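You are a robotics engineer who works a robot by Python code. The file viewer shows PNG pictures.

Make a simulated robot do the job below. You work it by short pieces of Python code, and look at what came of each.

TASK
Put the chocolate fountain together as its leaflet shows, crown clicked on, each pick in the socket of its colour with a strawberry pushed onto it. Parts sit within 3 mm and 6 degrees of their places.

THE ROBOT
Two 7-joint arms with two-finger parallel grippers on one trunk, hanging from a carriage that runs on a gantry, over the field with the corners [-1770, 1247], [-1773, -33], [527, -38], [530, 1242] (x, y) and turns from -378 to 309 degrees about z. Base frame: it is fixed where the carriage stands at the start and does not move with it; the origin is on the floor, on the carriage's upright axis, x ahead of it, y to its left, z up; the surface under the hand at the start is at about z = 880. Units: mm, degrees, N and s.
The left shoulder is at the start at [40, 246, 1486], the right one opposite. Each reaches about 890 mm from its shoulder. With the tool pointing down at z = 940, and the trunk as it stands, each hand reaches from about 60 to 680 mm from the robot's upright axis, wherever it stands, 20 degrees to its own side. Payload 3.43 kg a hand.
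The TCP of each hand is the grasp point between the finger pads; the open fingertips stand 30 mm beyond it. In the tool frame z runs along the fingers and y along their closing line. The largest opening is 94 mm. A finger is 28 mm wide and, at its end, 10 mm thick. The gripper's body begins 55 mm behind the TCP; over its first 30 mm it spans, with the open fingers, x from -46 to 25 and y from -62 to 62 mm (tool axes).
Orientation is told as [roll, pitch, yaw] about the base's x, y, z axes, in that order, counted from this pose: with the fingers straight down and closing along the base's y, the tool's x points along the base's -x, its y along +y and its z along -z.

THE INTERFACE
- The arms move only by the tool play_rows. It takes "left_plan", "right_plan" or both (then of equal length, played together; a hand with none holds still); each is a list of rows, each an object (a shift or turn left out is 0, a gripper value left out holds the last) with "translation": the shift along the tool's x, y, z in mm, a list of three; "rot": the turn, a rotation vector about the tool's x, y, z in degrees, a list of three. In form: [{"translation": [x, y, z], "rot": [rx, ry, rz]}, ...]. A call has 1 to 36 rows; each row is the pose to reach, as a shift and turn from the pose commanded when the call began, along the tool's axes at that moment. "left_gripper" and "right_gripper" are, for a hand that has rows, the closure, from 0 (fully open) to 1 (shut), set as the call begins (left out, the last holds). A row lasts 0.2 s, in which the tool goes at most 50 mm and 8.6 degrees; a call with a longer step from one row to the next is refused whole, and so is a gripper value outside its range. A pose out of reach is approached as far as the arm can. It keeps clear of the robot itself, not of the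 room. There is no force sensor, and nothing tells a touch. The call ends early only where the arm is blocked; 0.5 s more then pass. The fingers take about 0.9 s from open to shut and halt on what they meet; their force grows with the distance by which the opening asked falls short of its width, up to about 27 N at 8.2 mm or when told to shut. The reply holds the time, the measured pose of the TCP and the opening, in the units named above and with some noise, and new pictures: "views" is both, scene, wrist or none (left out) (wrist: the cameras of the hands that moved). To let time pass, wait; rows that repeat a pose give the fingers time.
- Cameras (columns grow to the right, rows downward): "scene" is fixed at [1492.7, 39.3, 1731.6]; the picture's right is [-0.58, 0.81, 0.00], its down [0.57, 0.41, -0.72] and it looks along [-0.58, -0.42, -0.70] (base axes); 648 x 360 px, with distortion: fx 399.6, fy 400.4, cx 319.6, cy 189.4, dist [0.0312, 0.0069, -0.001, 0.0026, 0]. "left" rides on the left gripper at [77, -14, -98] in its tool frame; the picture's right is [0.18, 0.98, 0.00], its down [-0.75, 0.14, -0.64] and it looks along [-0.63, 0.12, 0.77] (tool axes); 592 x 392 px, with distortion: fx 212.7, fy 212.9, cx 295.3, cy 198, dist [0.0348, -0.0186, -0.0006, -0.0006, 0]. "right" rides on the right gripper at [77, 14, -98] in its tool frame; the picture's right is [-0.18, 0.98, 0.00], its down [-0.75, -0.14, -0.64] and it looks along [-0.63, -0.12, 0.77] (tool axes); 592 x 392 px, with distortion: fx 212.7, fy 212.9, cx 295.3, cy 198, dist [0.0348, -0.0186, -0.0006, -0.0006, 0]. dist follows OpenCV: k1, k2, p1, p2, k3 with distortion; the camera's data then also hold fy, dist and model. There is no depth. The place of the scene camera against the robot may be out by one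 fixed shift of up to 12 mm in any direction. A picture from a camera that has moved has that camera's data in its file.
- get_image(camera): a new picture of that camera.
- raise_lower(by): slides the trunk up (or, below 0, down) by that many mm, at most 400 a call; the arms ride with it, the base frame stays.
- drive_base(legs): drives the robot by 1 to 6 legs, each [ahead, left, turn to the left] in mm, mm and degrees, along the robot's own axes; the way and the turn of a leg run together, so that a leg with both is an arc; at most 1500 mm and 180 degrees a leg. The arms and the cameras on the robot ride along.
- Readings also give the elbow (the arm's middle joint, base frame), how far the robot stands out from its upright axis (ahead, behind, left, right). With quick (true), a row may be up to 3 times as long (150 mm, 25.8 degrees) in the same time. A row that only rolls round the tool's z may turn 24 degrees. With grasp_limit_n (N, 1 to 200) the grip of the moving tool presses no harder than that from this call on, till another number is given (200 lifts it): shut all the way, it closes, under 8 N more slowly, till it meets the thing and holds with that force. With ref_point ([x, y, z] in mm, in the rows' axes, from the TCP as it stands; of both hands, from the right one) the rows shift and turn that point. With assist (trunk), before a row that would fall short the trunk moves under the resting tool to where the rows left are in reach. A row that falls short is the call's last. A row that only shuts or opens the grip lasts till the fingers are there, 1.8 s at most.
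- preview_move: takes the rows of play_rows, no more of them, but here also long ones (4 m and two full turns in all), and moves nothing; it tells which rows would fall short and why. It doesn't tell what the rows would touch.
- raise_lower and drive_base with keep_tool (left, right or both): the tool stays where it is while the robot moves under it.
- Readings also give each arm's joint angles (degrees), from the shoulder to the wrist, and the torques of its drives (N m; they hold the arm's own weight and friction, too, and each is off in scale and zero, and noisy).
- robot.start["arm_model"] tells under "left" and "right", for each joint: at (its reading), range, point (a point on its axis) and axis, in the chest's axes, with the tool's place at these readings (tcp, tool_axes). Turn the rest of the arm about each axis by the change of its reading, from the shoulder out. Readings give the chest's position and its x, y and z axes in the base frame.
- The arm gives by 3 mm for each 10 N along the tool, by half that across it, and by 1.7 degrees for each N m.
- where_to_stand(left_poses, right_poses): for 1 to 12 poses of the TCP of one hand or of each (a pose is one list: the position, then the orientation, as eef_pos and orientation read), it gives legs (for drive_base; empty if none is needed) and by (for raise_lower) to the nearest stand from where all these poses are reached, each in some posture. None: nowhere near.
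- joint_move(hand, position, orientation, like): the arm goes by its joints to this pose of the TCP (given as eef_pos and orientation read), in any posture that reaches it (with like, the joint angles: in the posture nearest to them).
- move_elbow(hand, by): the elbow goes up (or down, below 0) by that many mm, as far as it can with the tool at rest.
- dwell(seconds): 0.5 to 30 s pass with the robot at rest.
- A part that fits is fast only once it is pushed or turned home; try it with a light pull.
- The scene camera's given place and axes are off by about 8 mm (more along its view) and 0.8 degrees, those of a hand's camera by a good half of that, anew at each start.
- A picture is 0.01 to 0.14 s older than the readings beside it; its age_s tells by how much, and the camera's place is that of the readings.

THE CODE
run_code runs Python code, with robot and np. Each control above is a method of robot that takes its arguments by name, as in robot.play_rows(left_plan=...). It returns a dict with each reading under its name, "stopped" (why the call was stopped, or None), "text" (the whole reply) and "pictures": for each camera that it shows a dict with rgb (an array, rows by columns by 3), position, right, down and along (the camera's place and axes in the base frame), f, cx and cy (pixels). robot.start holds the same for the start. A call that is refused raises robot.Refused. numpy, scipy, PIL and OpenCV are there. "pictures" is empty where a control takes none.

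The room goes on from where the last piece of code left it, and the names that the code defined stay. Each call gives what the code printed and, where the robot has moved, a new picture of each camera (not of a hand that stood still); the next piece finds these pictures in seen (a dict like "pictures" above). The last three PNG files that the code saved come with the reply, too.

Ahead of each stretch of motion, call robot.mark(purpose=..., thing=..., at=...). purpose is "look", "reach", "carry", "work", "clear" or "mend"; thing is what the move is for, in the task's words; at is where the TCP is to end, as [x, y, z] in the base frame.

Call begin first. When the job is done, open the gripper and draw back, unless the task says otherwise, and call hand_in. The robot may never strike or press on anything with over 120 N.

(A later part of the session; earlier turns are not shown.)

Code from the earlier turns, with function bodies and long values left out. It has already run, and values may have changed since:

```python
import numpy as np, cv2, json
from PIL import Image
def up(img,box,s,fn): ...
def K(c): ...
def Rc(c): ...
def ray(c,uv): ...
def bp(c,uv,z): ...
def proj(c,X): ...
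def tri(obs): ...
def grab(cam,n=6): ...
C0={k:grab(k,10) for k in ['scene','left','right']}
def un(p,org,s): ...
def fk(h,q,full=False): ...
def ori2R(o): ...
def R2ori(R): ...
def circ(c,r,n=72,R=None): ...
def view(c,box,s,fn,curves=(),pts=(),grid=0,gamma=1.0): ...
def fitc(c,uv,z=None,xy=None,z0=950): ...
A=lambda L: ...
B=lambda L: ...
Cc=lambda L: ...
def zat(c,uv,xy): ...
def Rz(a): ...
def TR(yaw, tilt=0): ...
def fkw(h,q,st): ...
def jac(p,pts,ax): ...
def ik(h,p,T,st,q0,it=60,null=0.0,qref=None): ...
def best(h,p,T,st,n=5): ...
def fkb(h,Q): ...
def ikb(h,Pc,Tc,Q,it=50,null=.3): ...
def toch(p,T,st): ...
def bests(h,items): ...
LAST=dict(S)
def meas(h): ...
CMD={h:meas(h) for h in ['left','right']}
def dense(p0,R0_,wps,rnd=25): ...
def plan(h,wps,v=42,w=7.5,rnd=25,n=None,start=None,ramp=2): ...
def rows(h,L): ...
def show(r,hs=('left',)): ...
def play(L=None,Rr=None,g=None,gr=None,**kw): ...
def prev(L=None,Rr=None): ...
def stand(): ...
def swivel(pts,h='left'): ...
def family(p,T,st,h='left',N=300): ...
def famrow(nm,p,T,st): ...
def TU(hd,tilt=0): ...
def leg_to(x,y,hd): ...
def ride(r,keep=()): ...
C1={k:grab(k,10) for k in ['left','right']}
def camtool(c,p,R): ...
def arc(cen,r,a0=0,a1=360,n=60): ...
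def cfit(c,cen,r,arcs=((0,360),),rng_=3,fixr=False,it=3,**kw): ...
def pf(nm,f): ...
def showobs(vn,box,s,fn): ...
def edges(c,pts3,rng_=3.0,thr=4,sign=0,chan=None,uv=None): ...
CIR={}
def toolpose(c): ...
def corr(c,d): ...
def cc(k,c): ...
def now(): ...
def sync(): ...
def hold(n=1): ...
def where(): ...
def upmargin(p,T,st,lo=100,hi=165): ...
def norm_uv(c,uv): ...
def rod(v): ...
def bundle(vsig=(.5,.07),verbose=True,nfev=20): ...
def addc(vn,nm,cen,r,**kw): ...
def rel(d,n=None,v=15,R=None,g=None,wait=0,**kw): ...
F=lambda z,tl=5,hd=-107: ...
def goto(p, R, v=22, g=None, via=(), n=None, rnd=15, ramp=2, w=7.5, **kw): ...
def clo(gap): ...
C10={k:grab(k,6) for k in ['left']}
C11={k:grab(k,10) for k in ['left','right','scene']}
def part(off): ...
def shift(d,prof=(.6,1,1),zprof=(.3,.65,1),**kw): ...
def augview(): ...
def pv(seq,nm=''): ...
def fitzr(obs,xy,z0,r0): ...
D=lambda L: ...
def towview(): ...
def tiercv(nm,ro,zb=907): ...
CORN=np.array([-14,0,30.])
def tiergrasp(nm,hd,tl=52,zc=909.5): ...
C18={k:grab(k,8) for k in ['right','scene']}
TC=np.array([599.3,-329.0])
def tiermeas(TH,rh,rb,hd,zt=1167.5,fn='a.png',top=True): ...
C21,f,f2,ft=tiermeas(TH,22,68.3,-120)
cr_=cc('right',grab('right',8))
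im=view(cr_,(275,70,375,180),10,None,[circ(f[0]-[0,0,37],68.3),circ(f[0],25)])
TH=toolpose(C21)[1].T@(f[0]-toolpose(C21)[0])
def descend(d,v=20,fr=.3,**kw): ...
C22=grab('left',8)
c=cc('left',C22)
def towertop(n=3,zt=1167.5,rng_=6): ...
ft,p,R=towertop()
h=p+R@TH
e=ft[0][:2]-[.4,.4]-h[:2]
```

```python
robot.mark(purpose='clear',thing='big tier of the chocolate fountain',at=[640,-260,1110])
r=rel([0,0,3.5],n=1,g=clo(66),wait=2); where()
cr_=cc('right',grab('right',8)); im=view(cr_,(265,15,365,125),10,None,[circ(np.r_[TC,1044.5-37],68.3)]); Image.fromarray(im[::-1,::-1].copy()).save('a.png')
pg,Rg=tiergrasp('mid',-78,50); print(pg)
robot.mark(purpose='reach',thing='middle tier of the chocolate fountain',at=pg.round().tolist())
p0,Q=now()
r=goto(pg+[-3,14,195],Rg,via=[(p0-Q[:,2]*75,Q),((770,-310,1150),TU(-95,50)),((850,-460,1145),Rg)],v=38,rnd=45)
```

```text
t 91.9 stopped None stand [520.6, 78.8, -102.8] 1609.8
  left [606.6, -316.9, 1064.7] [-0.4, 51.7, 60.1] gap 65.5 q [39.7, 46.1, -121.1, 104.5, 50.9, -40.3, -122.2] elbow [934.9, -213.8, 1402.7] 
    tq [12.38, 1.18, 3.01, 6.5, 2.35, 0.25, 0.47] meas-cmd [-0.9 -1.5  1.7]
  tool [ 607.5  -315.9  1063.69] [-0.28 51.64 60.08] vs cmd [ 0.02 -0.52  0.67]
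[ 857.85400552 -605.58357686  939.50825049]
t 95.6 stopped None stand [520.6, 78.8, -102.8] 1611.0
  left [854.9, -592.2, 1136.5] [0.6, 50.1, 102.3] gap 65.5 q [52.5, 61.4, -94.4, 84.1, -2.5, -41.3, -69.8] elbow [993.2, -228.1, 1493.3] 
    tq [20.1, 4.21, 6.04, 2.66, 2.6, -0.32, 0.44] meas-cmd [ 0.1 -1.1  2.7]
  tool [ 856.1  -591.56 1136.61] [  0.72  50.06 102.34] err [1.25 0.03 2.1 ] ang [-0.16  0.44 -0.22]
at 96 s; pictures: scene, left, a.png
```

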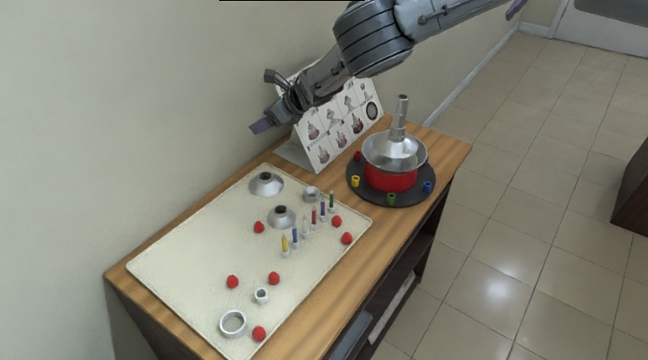

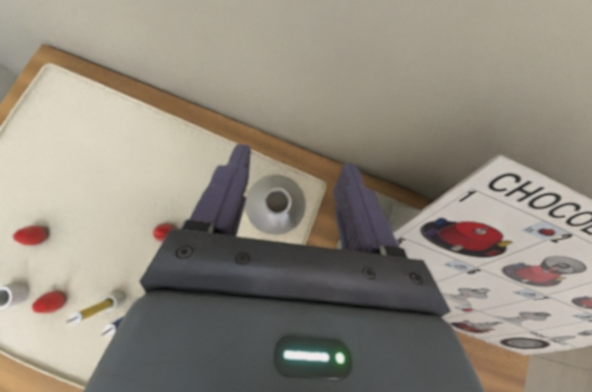

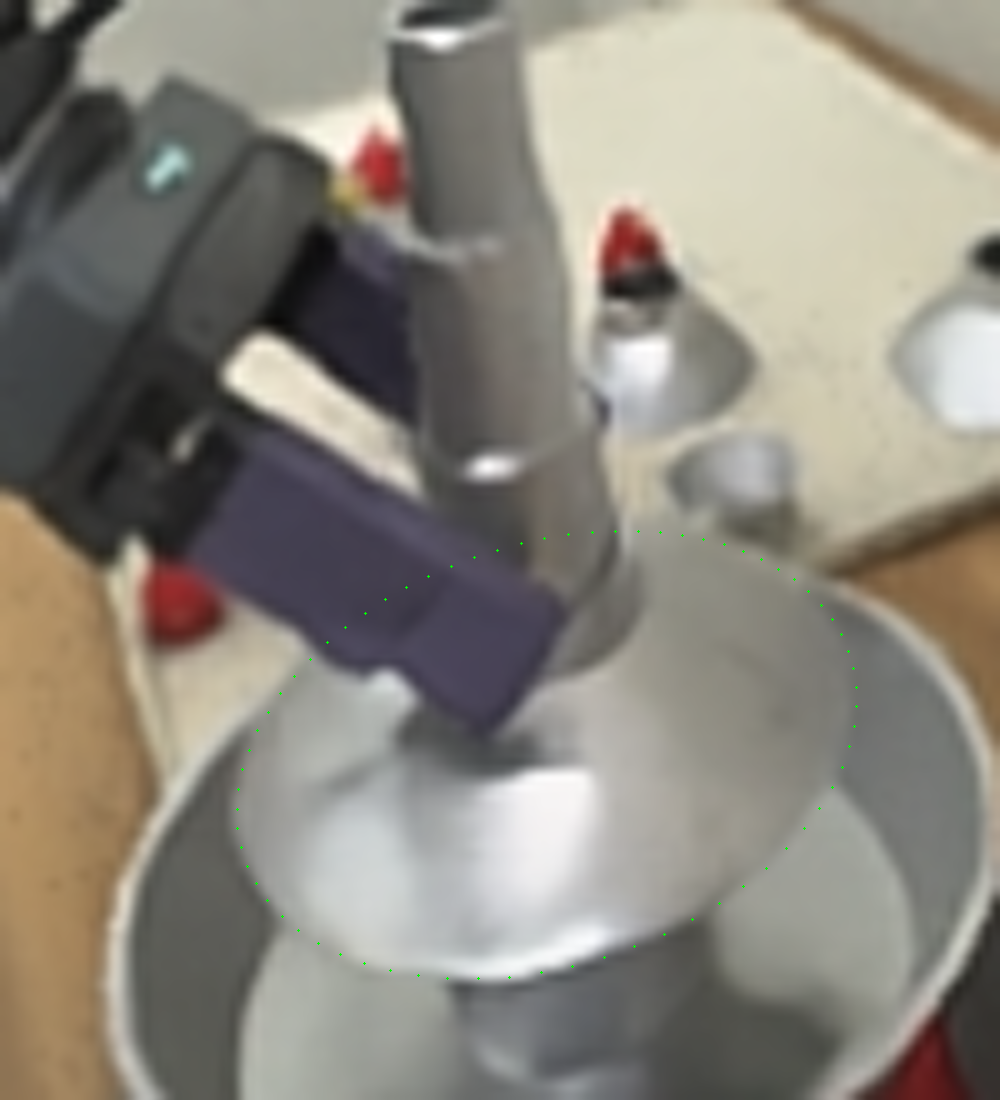

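```python
r=robot.raise_lower(by=-150); ride(r); sync()
C23=grab('left',6); c=cc('left',C23)
f=pf('hole',cfit(c,CIR['mid_h'][:3],18.5,sign=1,rng_=4))
if np.linalg.norm(f[0][:2]-CIR['mid_h'][:2])<3:
    CIR['mid_h'][:2]=.3*CIR['mid_h'][:2]+.7*f[0][:2]
    pg,Rg=tiergrasp('mid',-78,50)
    r=goto(pg,Rg,via=[(pg+[0,0,20],Rg)],v=20); p,R=now(); print('corner',(p+R@CORN).round(2),CIR['mid_h'])
```

```text
t 98.0 stopped None stand [520.6, 78.8, -102.8] 1459.6
  left [856.6, -591.7, 986.6] [0.6, 50.1, 102.2] gap 65.5 q [53.1, 61.5, -95.2, 84.4, -2.6, -41.4, -69.4] elbow [990.7, -223.9, 1345.3] 
    tq [20.43, 3.67, 5.26, 2.41, 2.55, -0.18, 0.39] meas-cmd [0. 0. 0.]
hole [ 861.69 -620.15  920.45] r 18.67 n 72 res 0.10
t 99.3 stopped None stand [520.6, 78.8, -102.8] 1459.6
  left [860.0, -605.1, 940.7] [-0.2, 49.8, 101.7] gap 65.5 q [50.2, 54.7, -96.3, 72.6, 0.9, -36.8, -69.7] elbow [961.2, -240.9, 1315.0] 
    tq [21.61, 4.52, 4.94, 2.06, 2.7, -0.15, 0.47] meas-cmd [1.4 1.5 1.2]
  tool [ 859.81 -604.45  939.56] [  0.14  49.71 101.85] err [1.23 2.1  0.05] ang [ 0.27  0.15 -0.25]
corner [ 862.58 -618.    909.48] [ 861.37958208 -619.73903884  920.45308134   18.53058585]
at 99 s; pictures: scene, right, left
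```

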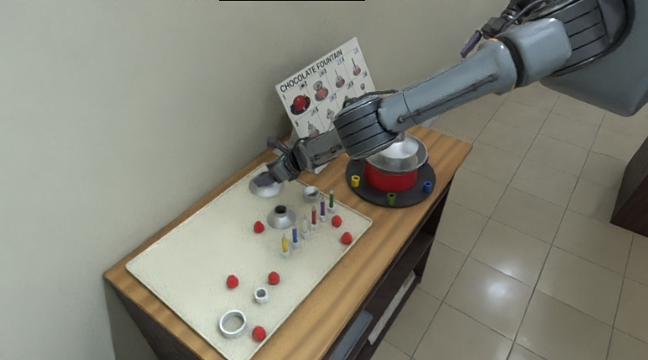

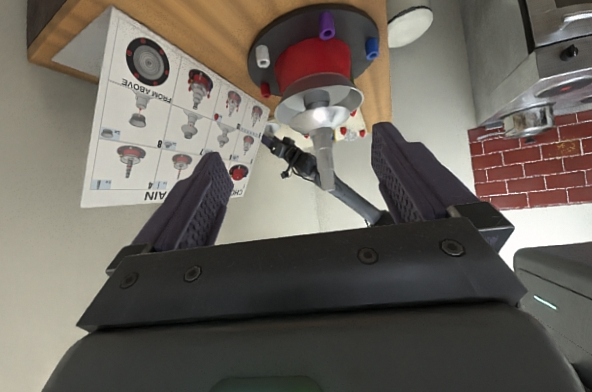

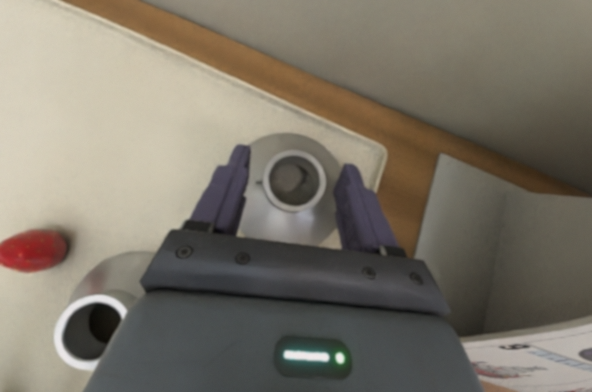

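```python
r=rel([0,-1.5,0],n=1,g=1.0,wait=4); p,R=where()
C24=grab('left',6); c=cc('left',C24); f=pf('hole',cfit(c,CIR['mid_h'][:3],18.6,sign=1,rng_=4)); TH=R.T@(f[0]-p); print(TH)
if 41<LAST['left_finger_gap']<47:
    robot.mark(purpose='carry',thing='middle tier of the chocolate fountain',at=[604,-318,1114])
    r=robot.raise_lower(by=150); ride(r); sync()
    TC=np.array([599.9,-328.0]); Rp=TU(-115,49.8); t=np.r_[TC,1167.5+37+12]-Rp@TH; print(t)
    L=plan('left',[((790,-470,1240),TU(-92,49.8)),((t[0],t[1],1250),Rp),(t,Rp)],rnd=40,v=36,w=6)
    r=prev(L+[(t-[0,0,k],Rp) for k in (50,100,130)])
    if 'every row' in r['text']:
        r=play(L); where(); C25,f,f2,ft=tiermeas(TH,18.7,55.4,-115)
```

```text
t 100.6 stopped None stand [520.6, 78.8, -102.8] 1459.6
  left [858.8, -607.6, 939.5] [-0.4, 50.2, 101.5] gap 43.9 q [50.2, 54.3, -96.3, 72.2, 1.1, -36.9, -70.0] elbow [960.2, -236.7, 1315.7] 
    tq [20.97, 4.05, 5.29, 1.69, 2.29, -0.19, 0.42] meas-cmd [ 0.2  0.5 -0. ]
  tool [ 858.24 -606.3   940.46] [ -0.1   50.25 101.63] vs cmd [-0.34  1.75  0.95]
hole [ 861.11 -619.77  920.45] r 18.95 n 72 res 0.15
[-6.57199953 -0.05351719 23.38246207]
t 103.1 stopped None stand [520.6, 78.8, -102.8] 1609.3
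  left [858.2, -607.6, 1090.3] [-0.5, 50.3, 101.5] gap 43.9 q [50.6, 54.2, -97.0, 72.0, 1.4, -36.9, -69.6] elbow [959.5, -242.3, 1463.3] 
    tq [22.77, 4.36, 5.73, 2.03, 2.59, -0.33, 0.45] meas-cmd [0. 0. 0.]
[ 605.60649439 -315.63575083 1236.61205704]
18 rows: every row is in reach
t 106.5 stopped None stand [520.6, 78.8, -102.8] 1609.8
  left [604.9, -314.8, 1237.9] [0.2, 49.7, 65.3] gap 43.9 q [42.5, 58.6, -109.9, 136.6, 55.2, -59.3, -141.3] elbow [988.0, -205.4, 1450.3] 
    tq [12.8, 2.44, 3.75, 8.69, 1.57, 0.45, 0.39] meas-cmd [-0.7  0.8  1.3]
  tool [ 606.13 -315.87 1238.06] [ 0.24 49.67 65.3 ] vs cmd [ 0.52 -0.23  1.45]
hole [ 600.79 -327.78 1217.92] r 18.70 n 33 res 0.15
rim [ 603.43 -330.03 1180.92] r 55.40 n 13 res 0.57
tower [ 598.9  -328.33 1167.5 ] r 12.49 n 54 res 0.29
hole-tower [ 1.89  0.56 50.42]
pred [ 600.42 -328.18 1217.92] rim-hole [  2.64  -2.25 -37.  ]
at 106 s; pictures: scene, right, left, a.png
```

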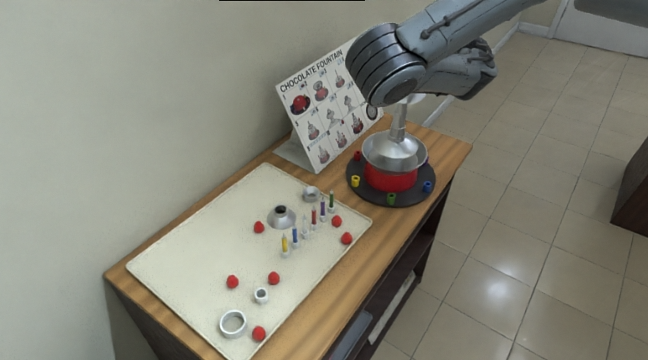

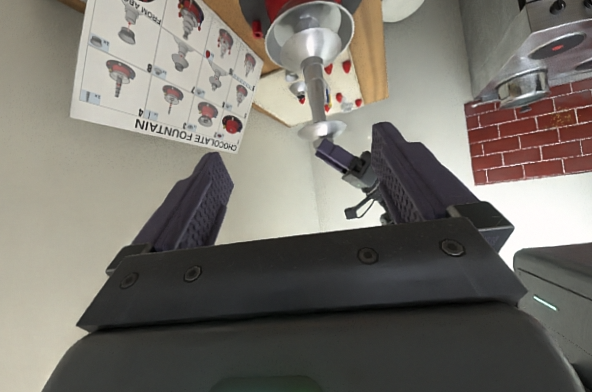

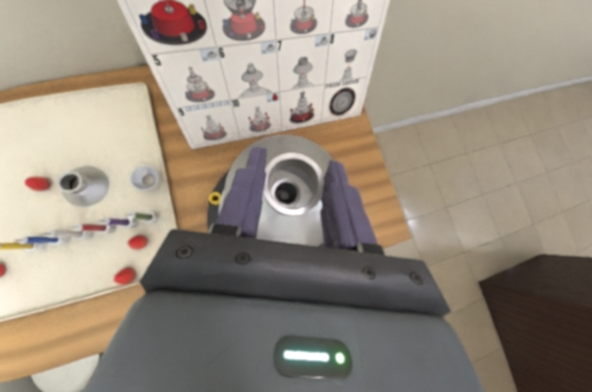

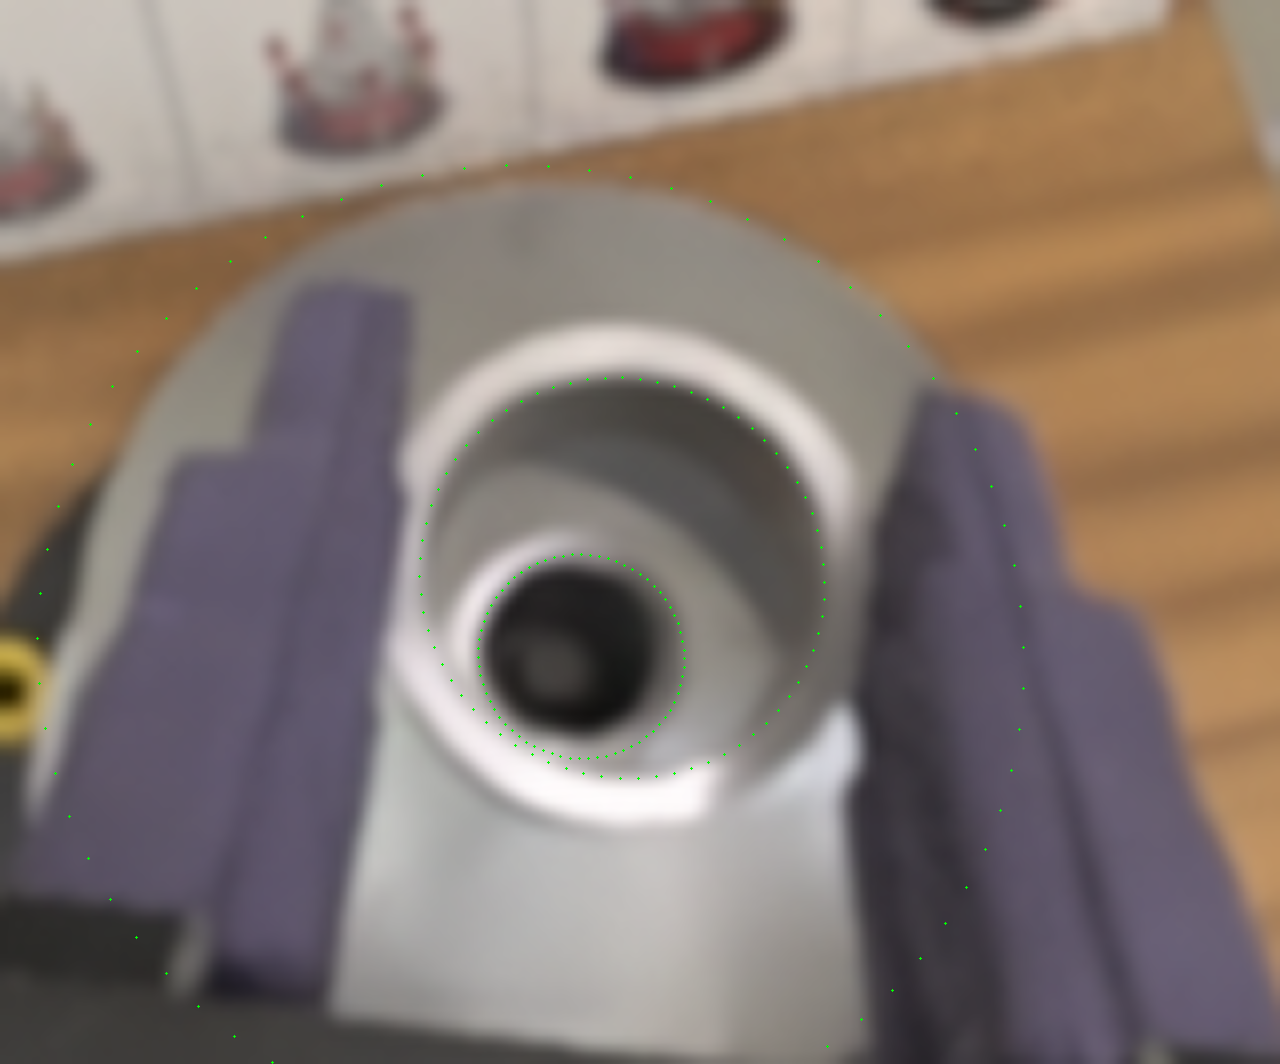

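```python
TH=toolpose(C25)[1].T@(f[0]-toolpose(C25)[0])
r=descend([-.8,-.5,1146-f[0][2]]); ft,p,R=towertop(5,rng_=4); h=p+R@TH; e=ft[0][:2]-[.2,.2]-h[:2]; print(h.round(2),ft[0].round(2),ft[1],ft[3],'need',e.round(2))
c=cc('left',grab('left',4)); view(c,(215,112,375,245),7,'a.png',[circ(h,18.7),circ(ft[0],ft[1]),circ(h-[0,0,37],55.4)])
```

```text
t 108.0 stopped None stand [520.6, 78.8, -102.8] 1610.1
  left [606.5, -316.2, 1165.2] [0.1, 49.7, 65.2] gap 43.9 q [39.6, 54.4, -112.4, 124.6, 52.8, -52.3, -134.0] elbow [973.0, -204.2, 1431.8] 
    tq [12.77, 2.2, 4.02, 8.29, 1.79, 0.38, 0.43] meas-cmd [ 1.7 -0.1  0.5]
[ 602.04 -328.6  1146.39] [ 600.17 -329.5  1167.5 ] 11.329935507868857 0.06636259255218402 need [-2.07 -1.1 ]
at 108 s; pictures: scene, left, a.png
```

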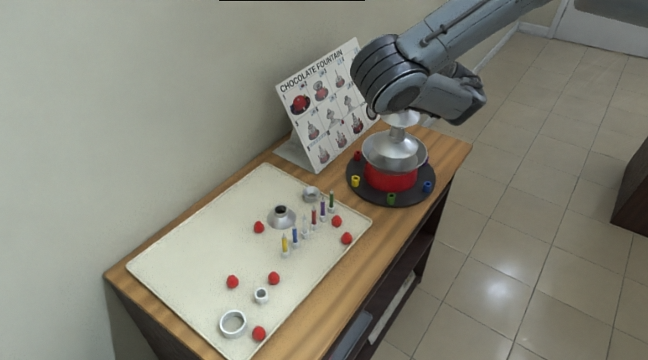

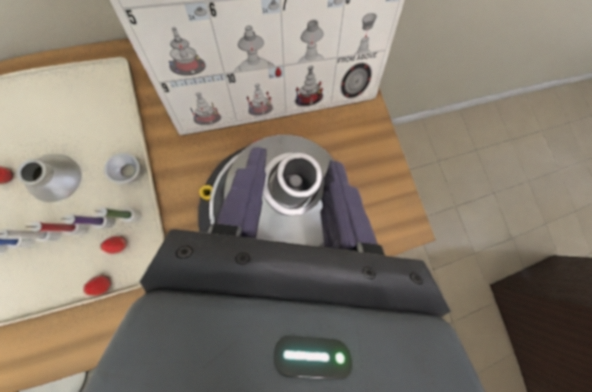

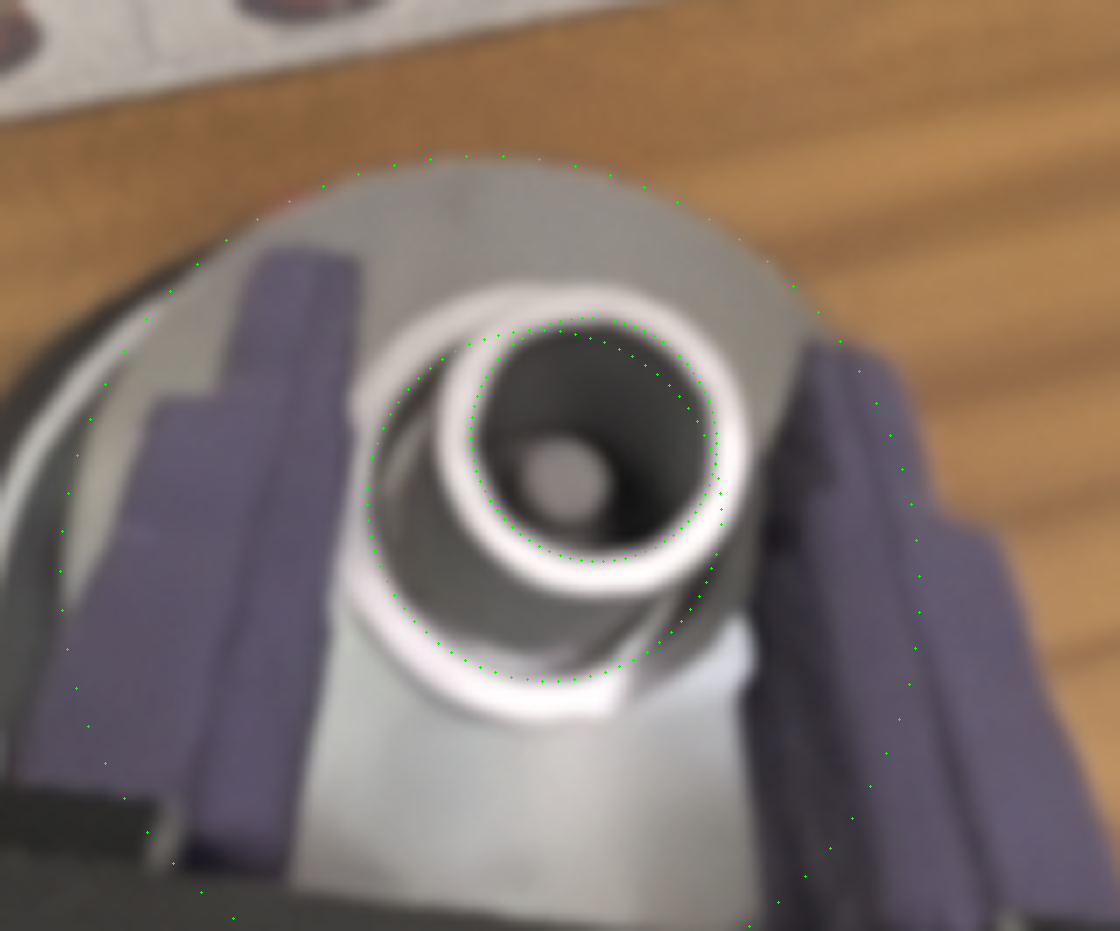

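```python
r=shift([-1.8,-1.0,-26],prof=(.9,1,1,1,1),zprof=(.12,.3,.55,.8,1)); ft,p,R=towertop(3,rng_=4); h2=p+R@TH; e=ft[0][:2]-[.3,.3]-h2[:2]; print(h2.round(2),'need',e.round(2))
if h2[2]<1123:
    r=descend([e[0]*.5,e[1]*.5,1091.5-h2[2]],v=12); print(part(TH).round(2))
    cr_=cc('right',grab('right',8)); im=view(cr_,(265,15,365,125),10,None,[circ(np.r_[TC,1094.5-37],55.4)]); Image.fromarray(im[::-1,::-1].copy()).save('a.png')
```

```text
t 109.5 stopped None stand [520.6, 78.8, -102.8] 1610.1
  left [602.5, -318.9, 1139.9] [0.1, 49.7, 65.2] gap 43.9 q [38.1, 52.1, -112.2, 119.7, 51.6, -50.5, -131.4] elbow [961.0, -203.7, 1422.1] 
    tq [12.27, 1.96, 3.89, 8.33, 1.86, 0.53, 0.46] meas-cmd [-0.5 -1.8  1.2]
[ 598.59 -329.89 1119.54] need [0.49 0.23]
t 110.7 stopped None stand [520.6, 78.8, -102.8] 1610.4
  left [603.2, -319.4, 1116.2] [0.0, 49.9, 65.2] gap 43.9 q [36.5, 50.0, -112.1, 114.9, 51.1, -48.3, -129.2] elbow [954.1, -203.7, 1409.5] 
    tq [8.97, 0.8, 2.05, 5.64, 0.36, 0.01, 0.46] meas-cmd [-0.1 -2.4  5.5]
[ 597.62 -330.76 1094.65]
at 111 s; pictures: scene, left, a.png
```

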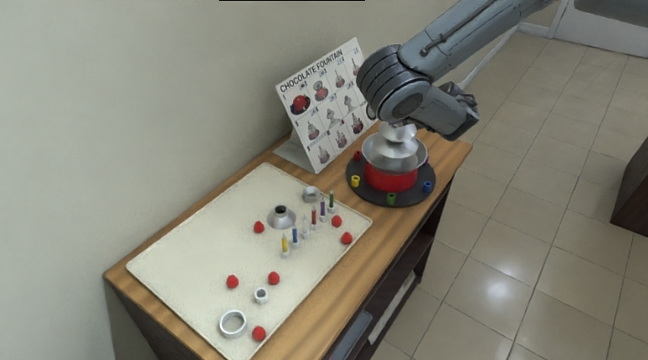

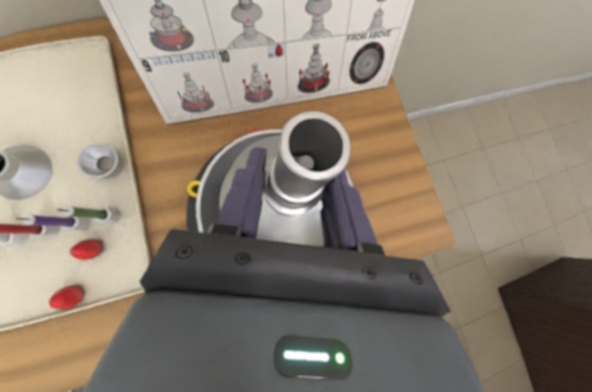

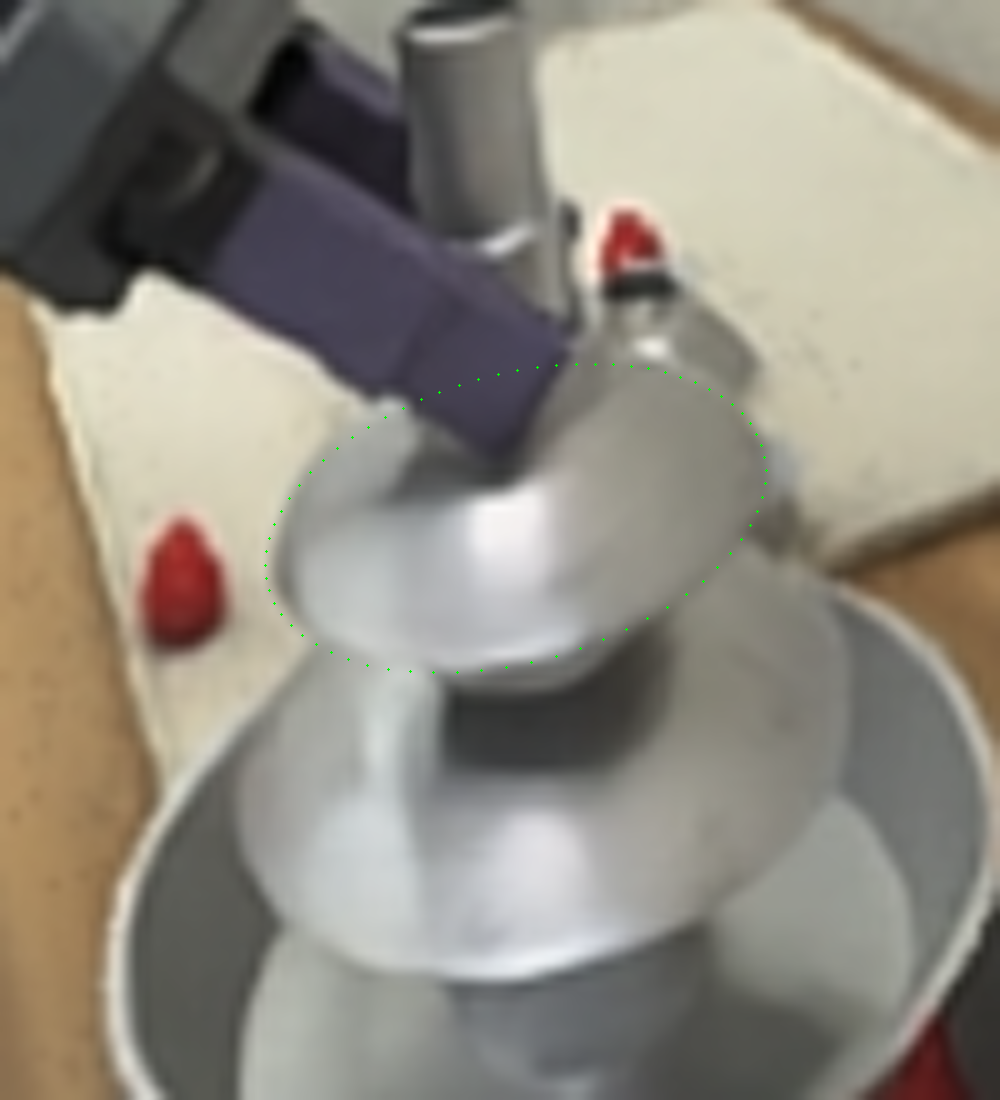

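```python
robot.mark(purpose='clear',thing='middle tier of the chocolate fountain',at=[630,-265,1165])
r=rel([0,0,3.5],n=1,g=clo(58),wait=2); where()
ft,p,R=towertop(4,rng_=6); print('tower top',ft[0].round(2),ft[1],ft[3])
pg,Rg=tiergrasp('small',-75,30); print(pg)
p0,Q=now()
via=[(p0-Q[:,2]*75,Q),((770,-320,1150),TU(-95,40)),(pg+[-10,25,110],Rg)]
r=pv(via+[(pg+[0,0,45],Rg),(pg,Rg),(pg+[0,0,120],Rg),((750,-400,1240),TU(-95,30)),((600,-325,1245),TU(-110,30)),((600,-325,1165),TU(-110,30))])
```

```text
t 111.4 stopped None stand [520.5, 78.8, -102.9] 1610.0
  left [602.2, -318.0, 1114.6] [0.3, 49.8, 65.5] gap 57.9 q [36.5, 50.1, -112.0, 114.9, 50.7, -48.2, -128.8] elbow [954.1, -203.7, 1409.5] 
    tq [12.73, 1.32, 3.33, 7.56, 2.06, 0.29, 0.42] meas-cmd [-1.1 -1.   0.4]
  tool [ 602.09 -318.15 1114.4 ] [ 0.77 49.79 65.79] vs cmd [-1.16 -1.13  0.25]
tower top [ 599.56 -328.86 1167.5 ] 11.228986600401198 0.039335142442388005
[ 940.03467176 -489.599699    942.48076211]
 every row is in reach
at 111 s; pictures: scene, left
```

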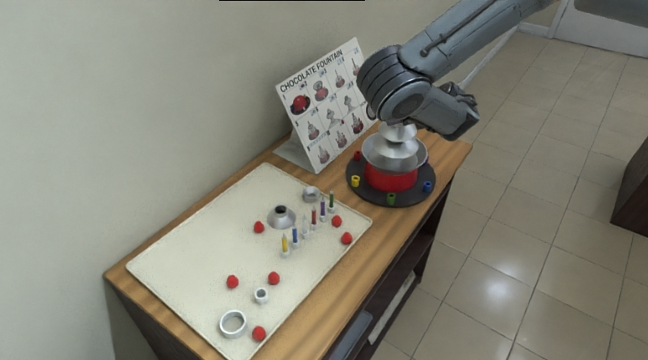

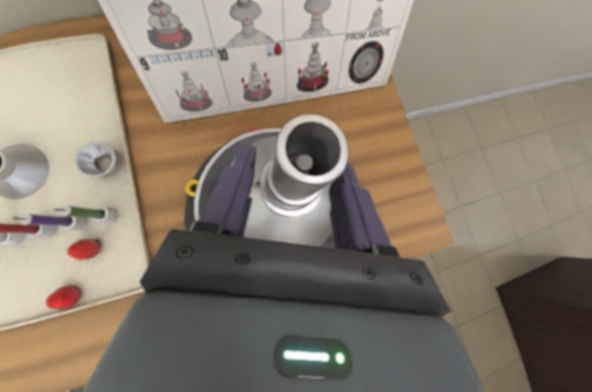

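```python
robot.mark(purpose='reach',thing='small tier of the chocolate fountain',at=pg.round().tolist())
r=goto(pg+[0,0,45],Rg,via=via,v=38,rnd=45)
C26=grab('left',8); c=cc('left',C26)
f=pf('hole',cfit(c,CIR['small_h'][:3],15.6,sign=1,rng_=4))
view(c,(200,100,450,260),5,'a.png',[circ(f[0],f[1])])
```

```text
t 115.0 stopped None stand [520.6, 78.8, -102.8] 1610.5
  left [940.3, -488.2, 987.4] [-0.3, 30.2, 104.9] gap 57.9 q [44.3, 57.9, -101.5, 67.4, -9.5, -21.9, -57.5] elbow [984.9, -218.7, 1456.7] 
    tq [18.05, 6.79, 3.96, 1.32, 1.76, -0.26, 0.42] meas-cmd [-0.9  0.3  0.2]
  tool [ 941.96 -488.55  988.2 ] [ -0.26  30.05 104.88] err [1.92 1.05 0.72] ang [ 0.01 -0.23  0.  ]
hole [ 942.46 -492.8   920.36] r 15.66 n 72 res 0.14
at 115 s; pictures: scene, left, a.png
```

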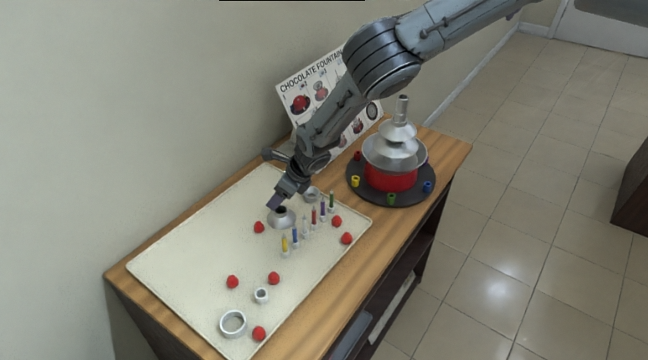

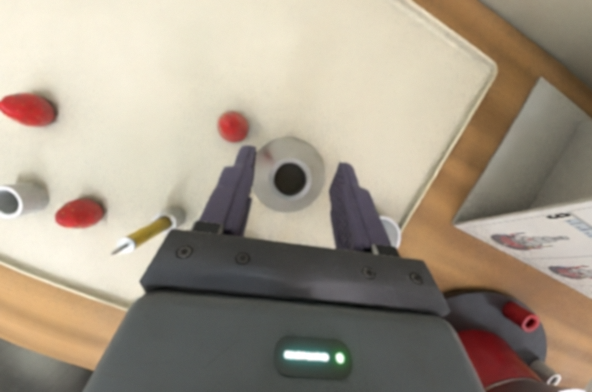

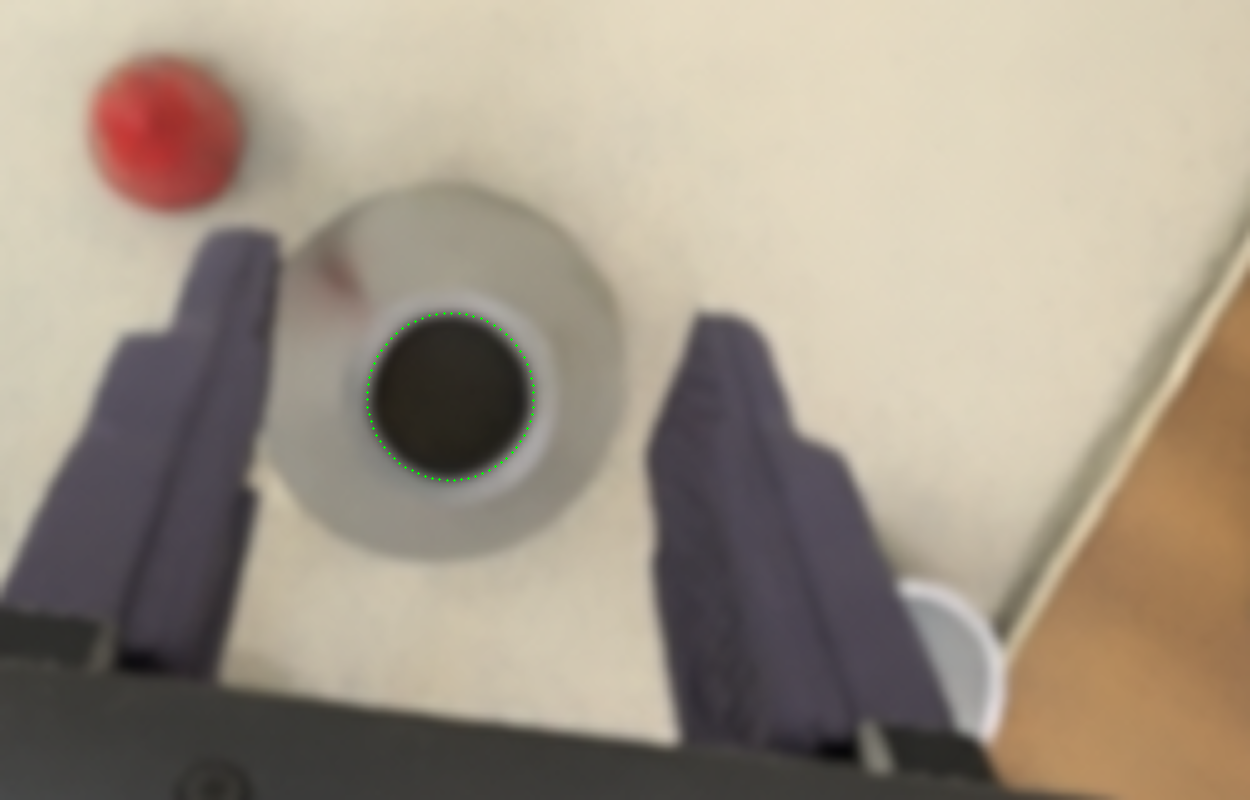

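```python
CIR['small_h'][:2]=f[0][:2]
pg,Rg=tiergrasp('small',-75,30); pg=pg+Rz(-75)@[-2,0,0]
r=goto(pg,Rg,v=20,g=clo(53)); p,R=now(); print('corner',(p+R@CORN).round(2),CIR['small_h'])
d=Rz(-75).T@(p+R@CORN-np.r_[CIR['small_h'][:2],907]); print(d)
if abs(d[1])<3 and -5<d[0]<2 and 0.8<d[2]<4.5:
    r=play(hold(),g=1.0); p,R=where()
    C27=grab('left',6); c=cc('left',C27); f=pf('hole',cfit(c,CIR['small_h'][:3],15.7,sign=1,rng_=4)); TH=R.T@(f[0]-p); print(TH)
```

```text
t 116.3 stopped None stand [520.6, 78.8, -102.8] 1610.5
  left [940.4, -490.1, 942.0] [-0.3, 30.2, 104.9] gap 52.9 q [39.9, 49.5, -101.5, 53.9, -6.1, -17.0, -57.1] elbow [946.2, -219.1, 1419.5] 
    tq [18.16, 6.73, 3.3, 0.16, 1.78, -0.33, 0.43] meas-cmd [-0.2 -1.6  0.5]
  tool [ 940.79 -488.94  941.7 ] [ -0.22  30.08 104.94] err [-0.54 -0.37 -0.78] ang [-0.03 -0.2   0.05]
corner [ 941.65 -491.74  908.72] [ 942.46309449 -492.79858249  920.36273555   15.59108143]
[-1.2345654  -0.50636039  1.72454263]
t 117.6 stopped None stand [520.6, 78.8, -102.8] 1610.4
  left [940.5, -488.6, 942.4] [-0.2, 30.2, 105.0] gap 38.1 q [39.9, 49.8, -101.5, 54.2, -5.9, -17.1, -57.1] elbow [947.6, -217.8, 1419.2] 
    tq [18.39, 5.65, 2.94, -0.48, 1.77, -0.15, 0.34] meas-cmd [-0.1 -0.1  0.9]
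  tool [ 941.59 -489.85  942.02] [ -0.03  30.14 105.05] vs cmd [ 1.02 -1.36  0.51]
hole [ 942.75 -493.48  920.36] r 15.63 n 72 res 0.14
[-7.5843843  -0.16805733 20.64239629]
at 118 s; pictures: scene, left
```

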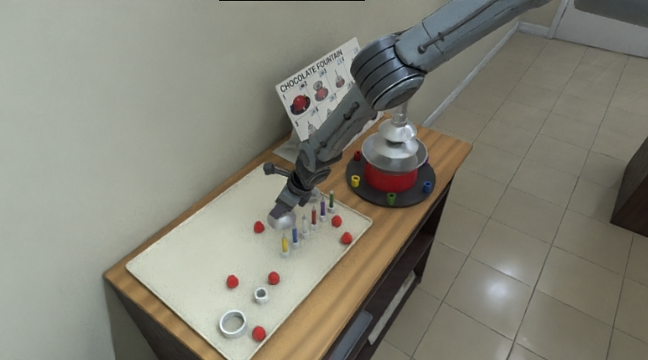

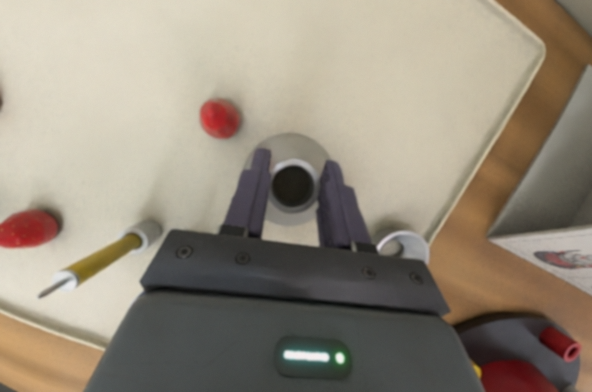

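```python
robot.mark(purpose='carry',thing='small tier of the chocolate fountain',at=[601,-325,1161])
TC=np.array([599.8,-328.5]); Rp=TU(-110,30.1); t=np.r_[TC,1196]-Rp@TH; print(t)
p0,Q=now()
r=goto(t,Rp,via=[(p0+[0,0,120],Q),((740,-390,1255),TU(-97,30.1)),((t[0],t[1],1255),Rp)],v=36,w=6,rnd=35)
C28=grab('left',8); c=cc('left',C28); p,R=toolpose(C28); h=p+R@TH
f=pf('hole',cfit(c,h,15.65,sign=1,rng_=2,fixr=True)); ft=pf('tower',cfit(c,np.r_[TC,1167.5],11.3,sign=1,rng_=3,fixr=True))
view(c,(245,125,345,235),10,'a.png',[circ(h,15.65),circ(ft[0],11.3),circ(h-[0,0,37],42.2)]); print(h.round(2))
```

```text
[ 600.93858807 -324.88038822 1217.66244863]
t 121.9 stopped None stand [520.6, 78.8, -102.8] 1610.1
  left [599.1, -322.8, 1216.9] [0.0, 30.0, 70.2] gap 38.1 q [65.6, 48.5, -97.6, 130.9, -66.2, -57.4, -25.7] elbow [926.2, -290.3, 1502.7] 
    tq [18.71, -0.14, 5.46, 5.38, 1.07, -0.46, 0.43] meas-cmd [-0.8  0.7 -0.3]
  tool [ 600.59 -324.39 1217.8 ] [ 0.02 29.94 70.19] err [-0.35  0.49  0.13] ang [ 0.16 -0.04  0.19]
hole [ 599.67 -327.91 1196.12] r 15.65 n 56 res 0.23
tower [ 600.81 -329.13 1167.5 ] r 11.30 n 65 res 0.09
[ 599.48 -327.95 1196.12]
at 122 s; pictures: scene, left, a.png
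```

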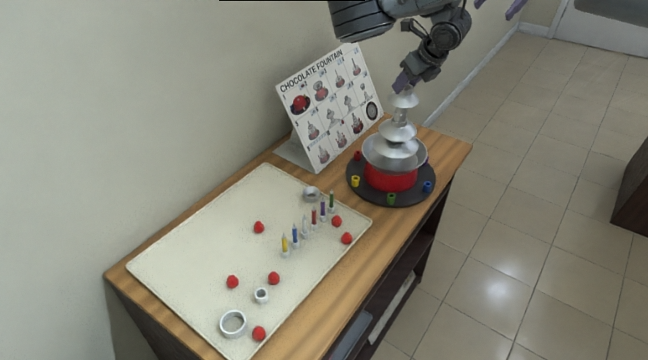

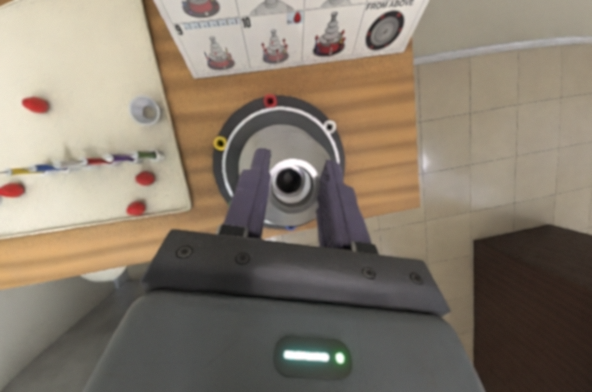

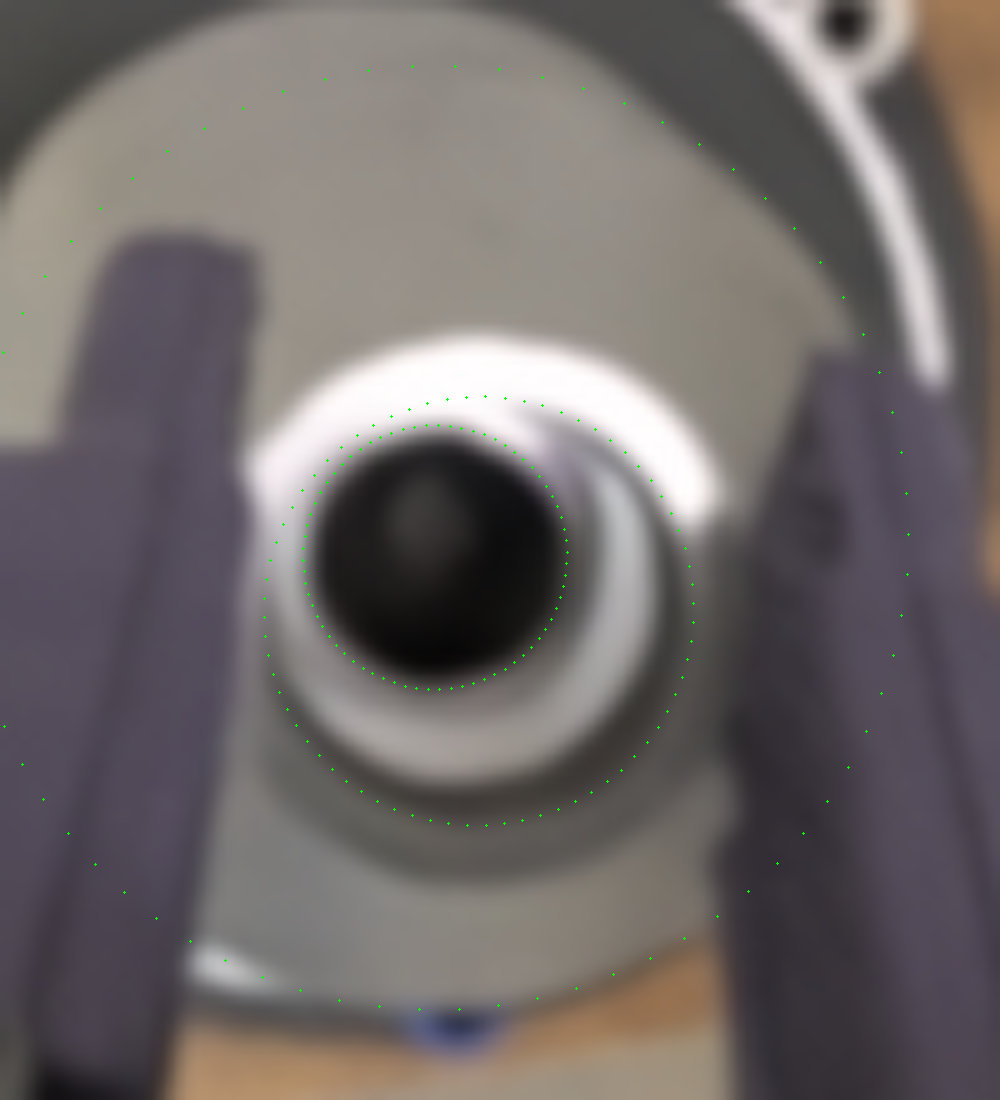

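```python
e=ft[0][:2]-h[:2]
r=shift(np.r_[e*.8,-26],prof=(.9,1,1,1,1),zprof=(.12,.3,.55,.8,1)); ft,p,R=towertop(3,rng_=3); h2=p+R@TH; e=ft[0][:2]-h2[:2]; print(h2.round(2),ft[1],ft[3],'need',e.round(2))
if h2[2]<1173:
    e=np.clip(e,-1.5,1.5)
    r=descend([e[0]*.5,e[1]*.5,1136-h2[2]],v=12); print(part(TH).round(2))
    cr_=cc('right',grab('right',8)); im=view(cr_,(265,25,365,135),10,None,[circ(np.r_[TC,1139-37],42.2)]); Image.fromarray(im[::-1,::-1].copy()).save('a.png')
```

```text
t 123.4 stopped None stand [520.6, 78.8, -102.8] 1610.1
  left [602.1, -326.1, 1192.2] [0.0, 29.9, 69.8] gap 38.1 q [62.8, 50.4, -99.8, 128.1, -54.1, -58.9, -37.8] elbow [937.9, -275.9, 1498.8] 
    tq [18.56, -0.58, 5.15, 6.31, 1.19, -0.42, 0.53] meas-cmd [ 1.1 -1.6  1. ]
[ 600.48 -330.07 1171.6 ] 11.209194011832409 0.07901345981596641 need [-0.61  0.39]
t 124.6 stopped None stand [520.6, 78.9, -102.8] 1610.6
  left [599.9, -326.7, 1161.6] [0.1, 30.2, 69.7] gap 38.1 q [60.5, 50.8, -104.2, 124.3, -39.2, -59.8, -50.3] elbow [939.7, -270.9, 1486.1] 
    tq [9.91, 1.07, 2.09, 1.84, 0.18, 0.4, 0.42] meas-cmd [-0.8 -2.4  6. ]
[ 599.31 -330.08 1140.9 ]
at 125 s; pictures: scene, left, a.png
```

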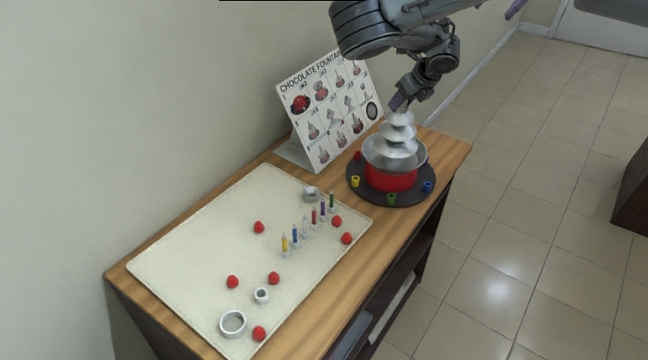

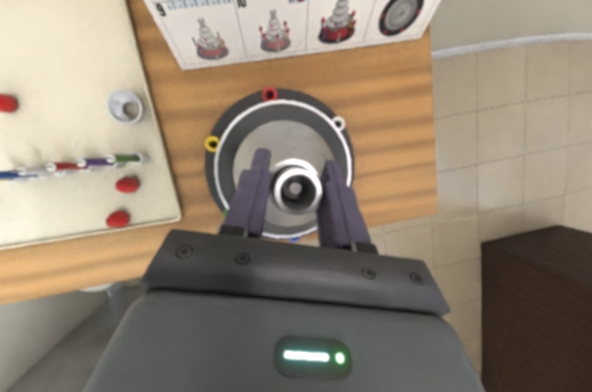

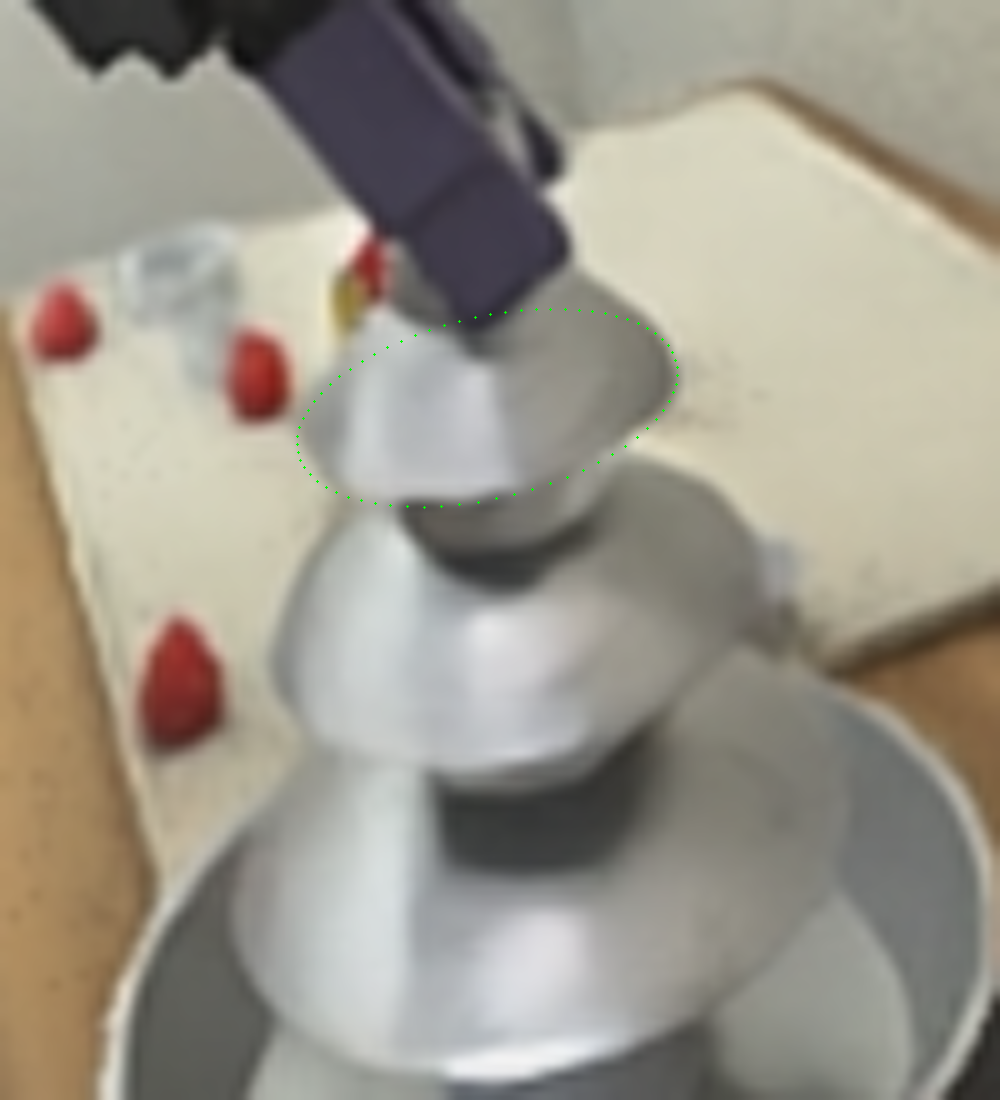

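```python
robot.mark(purpose='clear',thing='small tier of the chocolate fountain',at=[612,-292,1225])
r=rel([0,0,5],n=1,g=clo(68),wait=2); where()
ft,p,R=towertop(4,rng_=4); print('tower top',ft[0].round(2),ft[1],ft[3])
X0=np.array([828,-473,900.])
ims=[]
for k,C in [('left',C1['left']),('left',C10['left']),('left',C22),('left',C11['left']),('right',C18['right']),('scene',C0['scene'])]:
    c=cc(k,C); uv=proj(c,X0); w=int(45*c['f']/np.linalg.norm((X0-c['position'])@np.array(c['along']))); w=max(w,14)
    im=view(c,(uv[0]-w,uv[1]-w,uv[0]+w,uv[1]+w),10,None); ims.append(cv2.resize(im,(480,480)))
Image.fromarray(np.vstack([np.hstack(ims[:3]),np.hstack(ims[3:])])).save('a.png')
c=cc('left',C22); view(c,(290,-1,400,95),11,'b.png')
```

```text
t 125.2 stopped None stand [520.6, 78.8, -102.8] 1609.9
  left [600.6, -327.9, 1160.6] [-0.3, 29.9, 69.5] gap 68.1 q [60.4, 50.4, -103.7, 123.9, -40.7, -59.6, -49.3] elbow [935.9, -270.1, 1487.2] 
    tq [18.38, -0.26, 5.01, 6.09, 1.17, -0.33, 0.52] meas-cmd [-0.1 -3.6  0. ]
  tool [ 600.49 -327.34 1159.96] [-0.24 29.87 69.57] vs cmd [-0.19 -3.07 -0.59]
tower top [ 599.04 -329.34 1167.5 ] 11.209369914970965 0.061017599089687735
at 125 s; pictures: scene, left, a.png, b.png
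```

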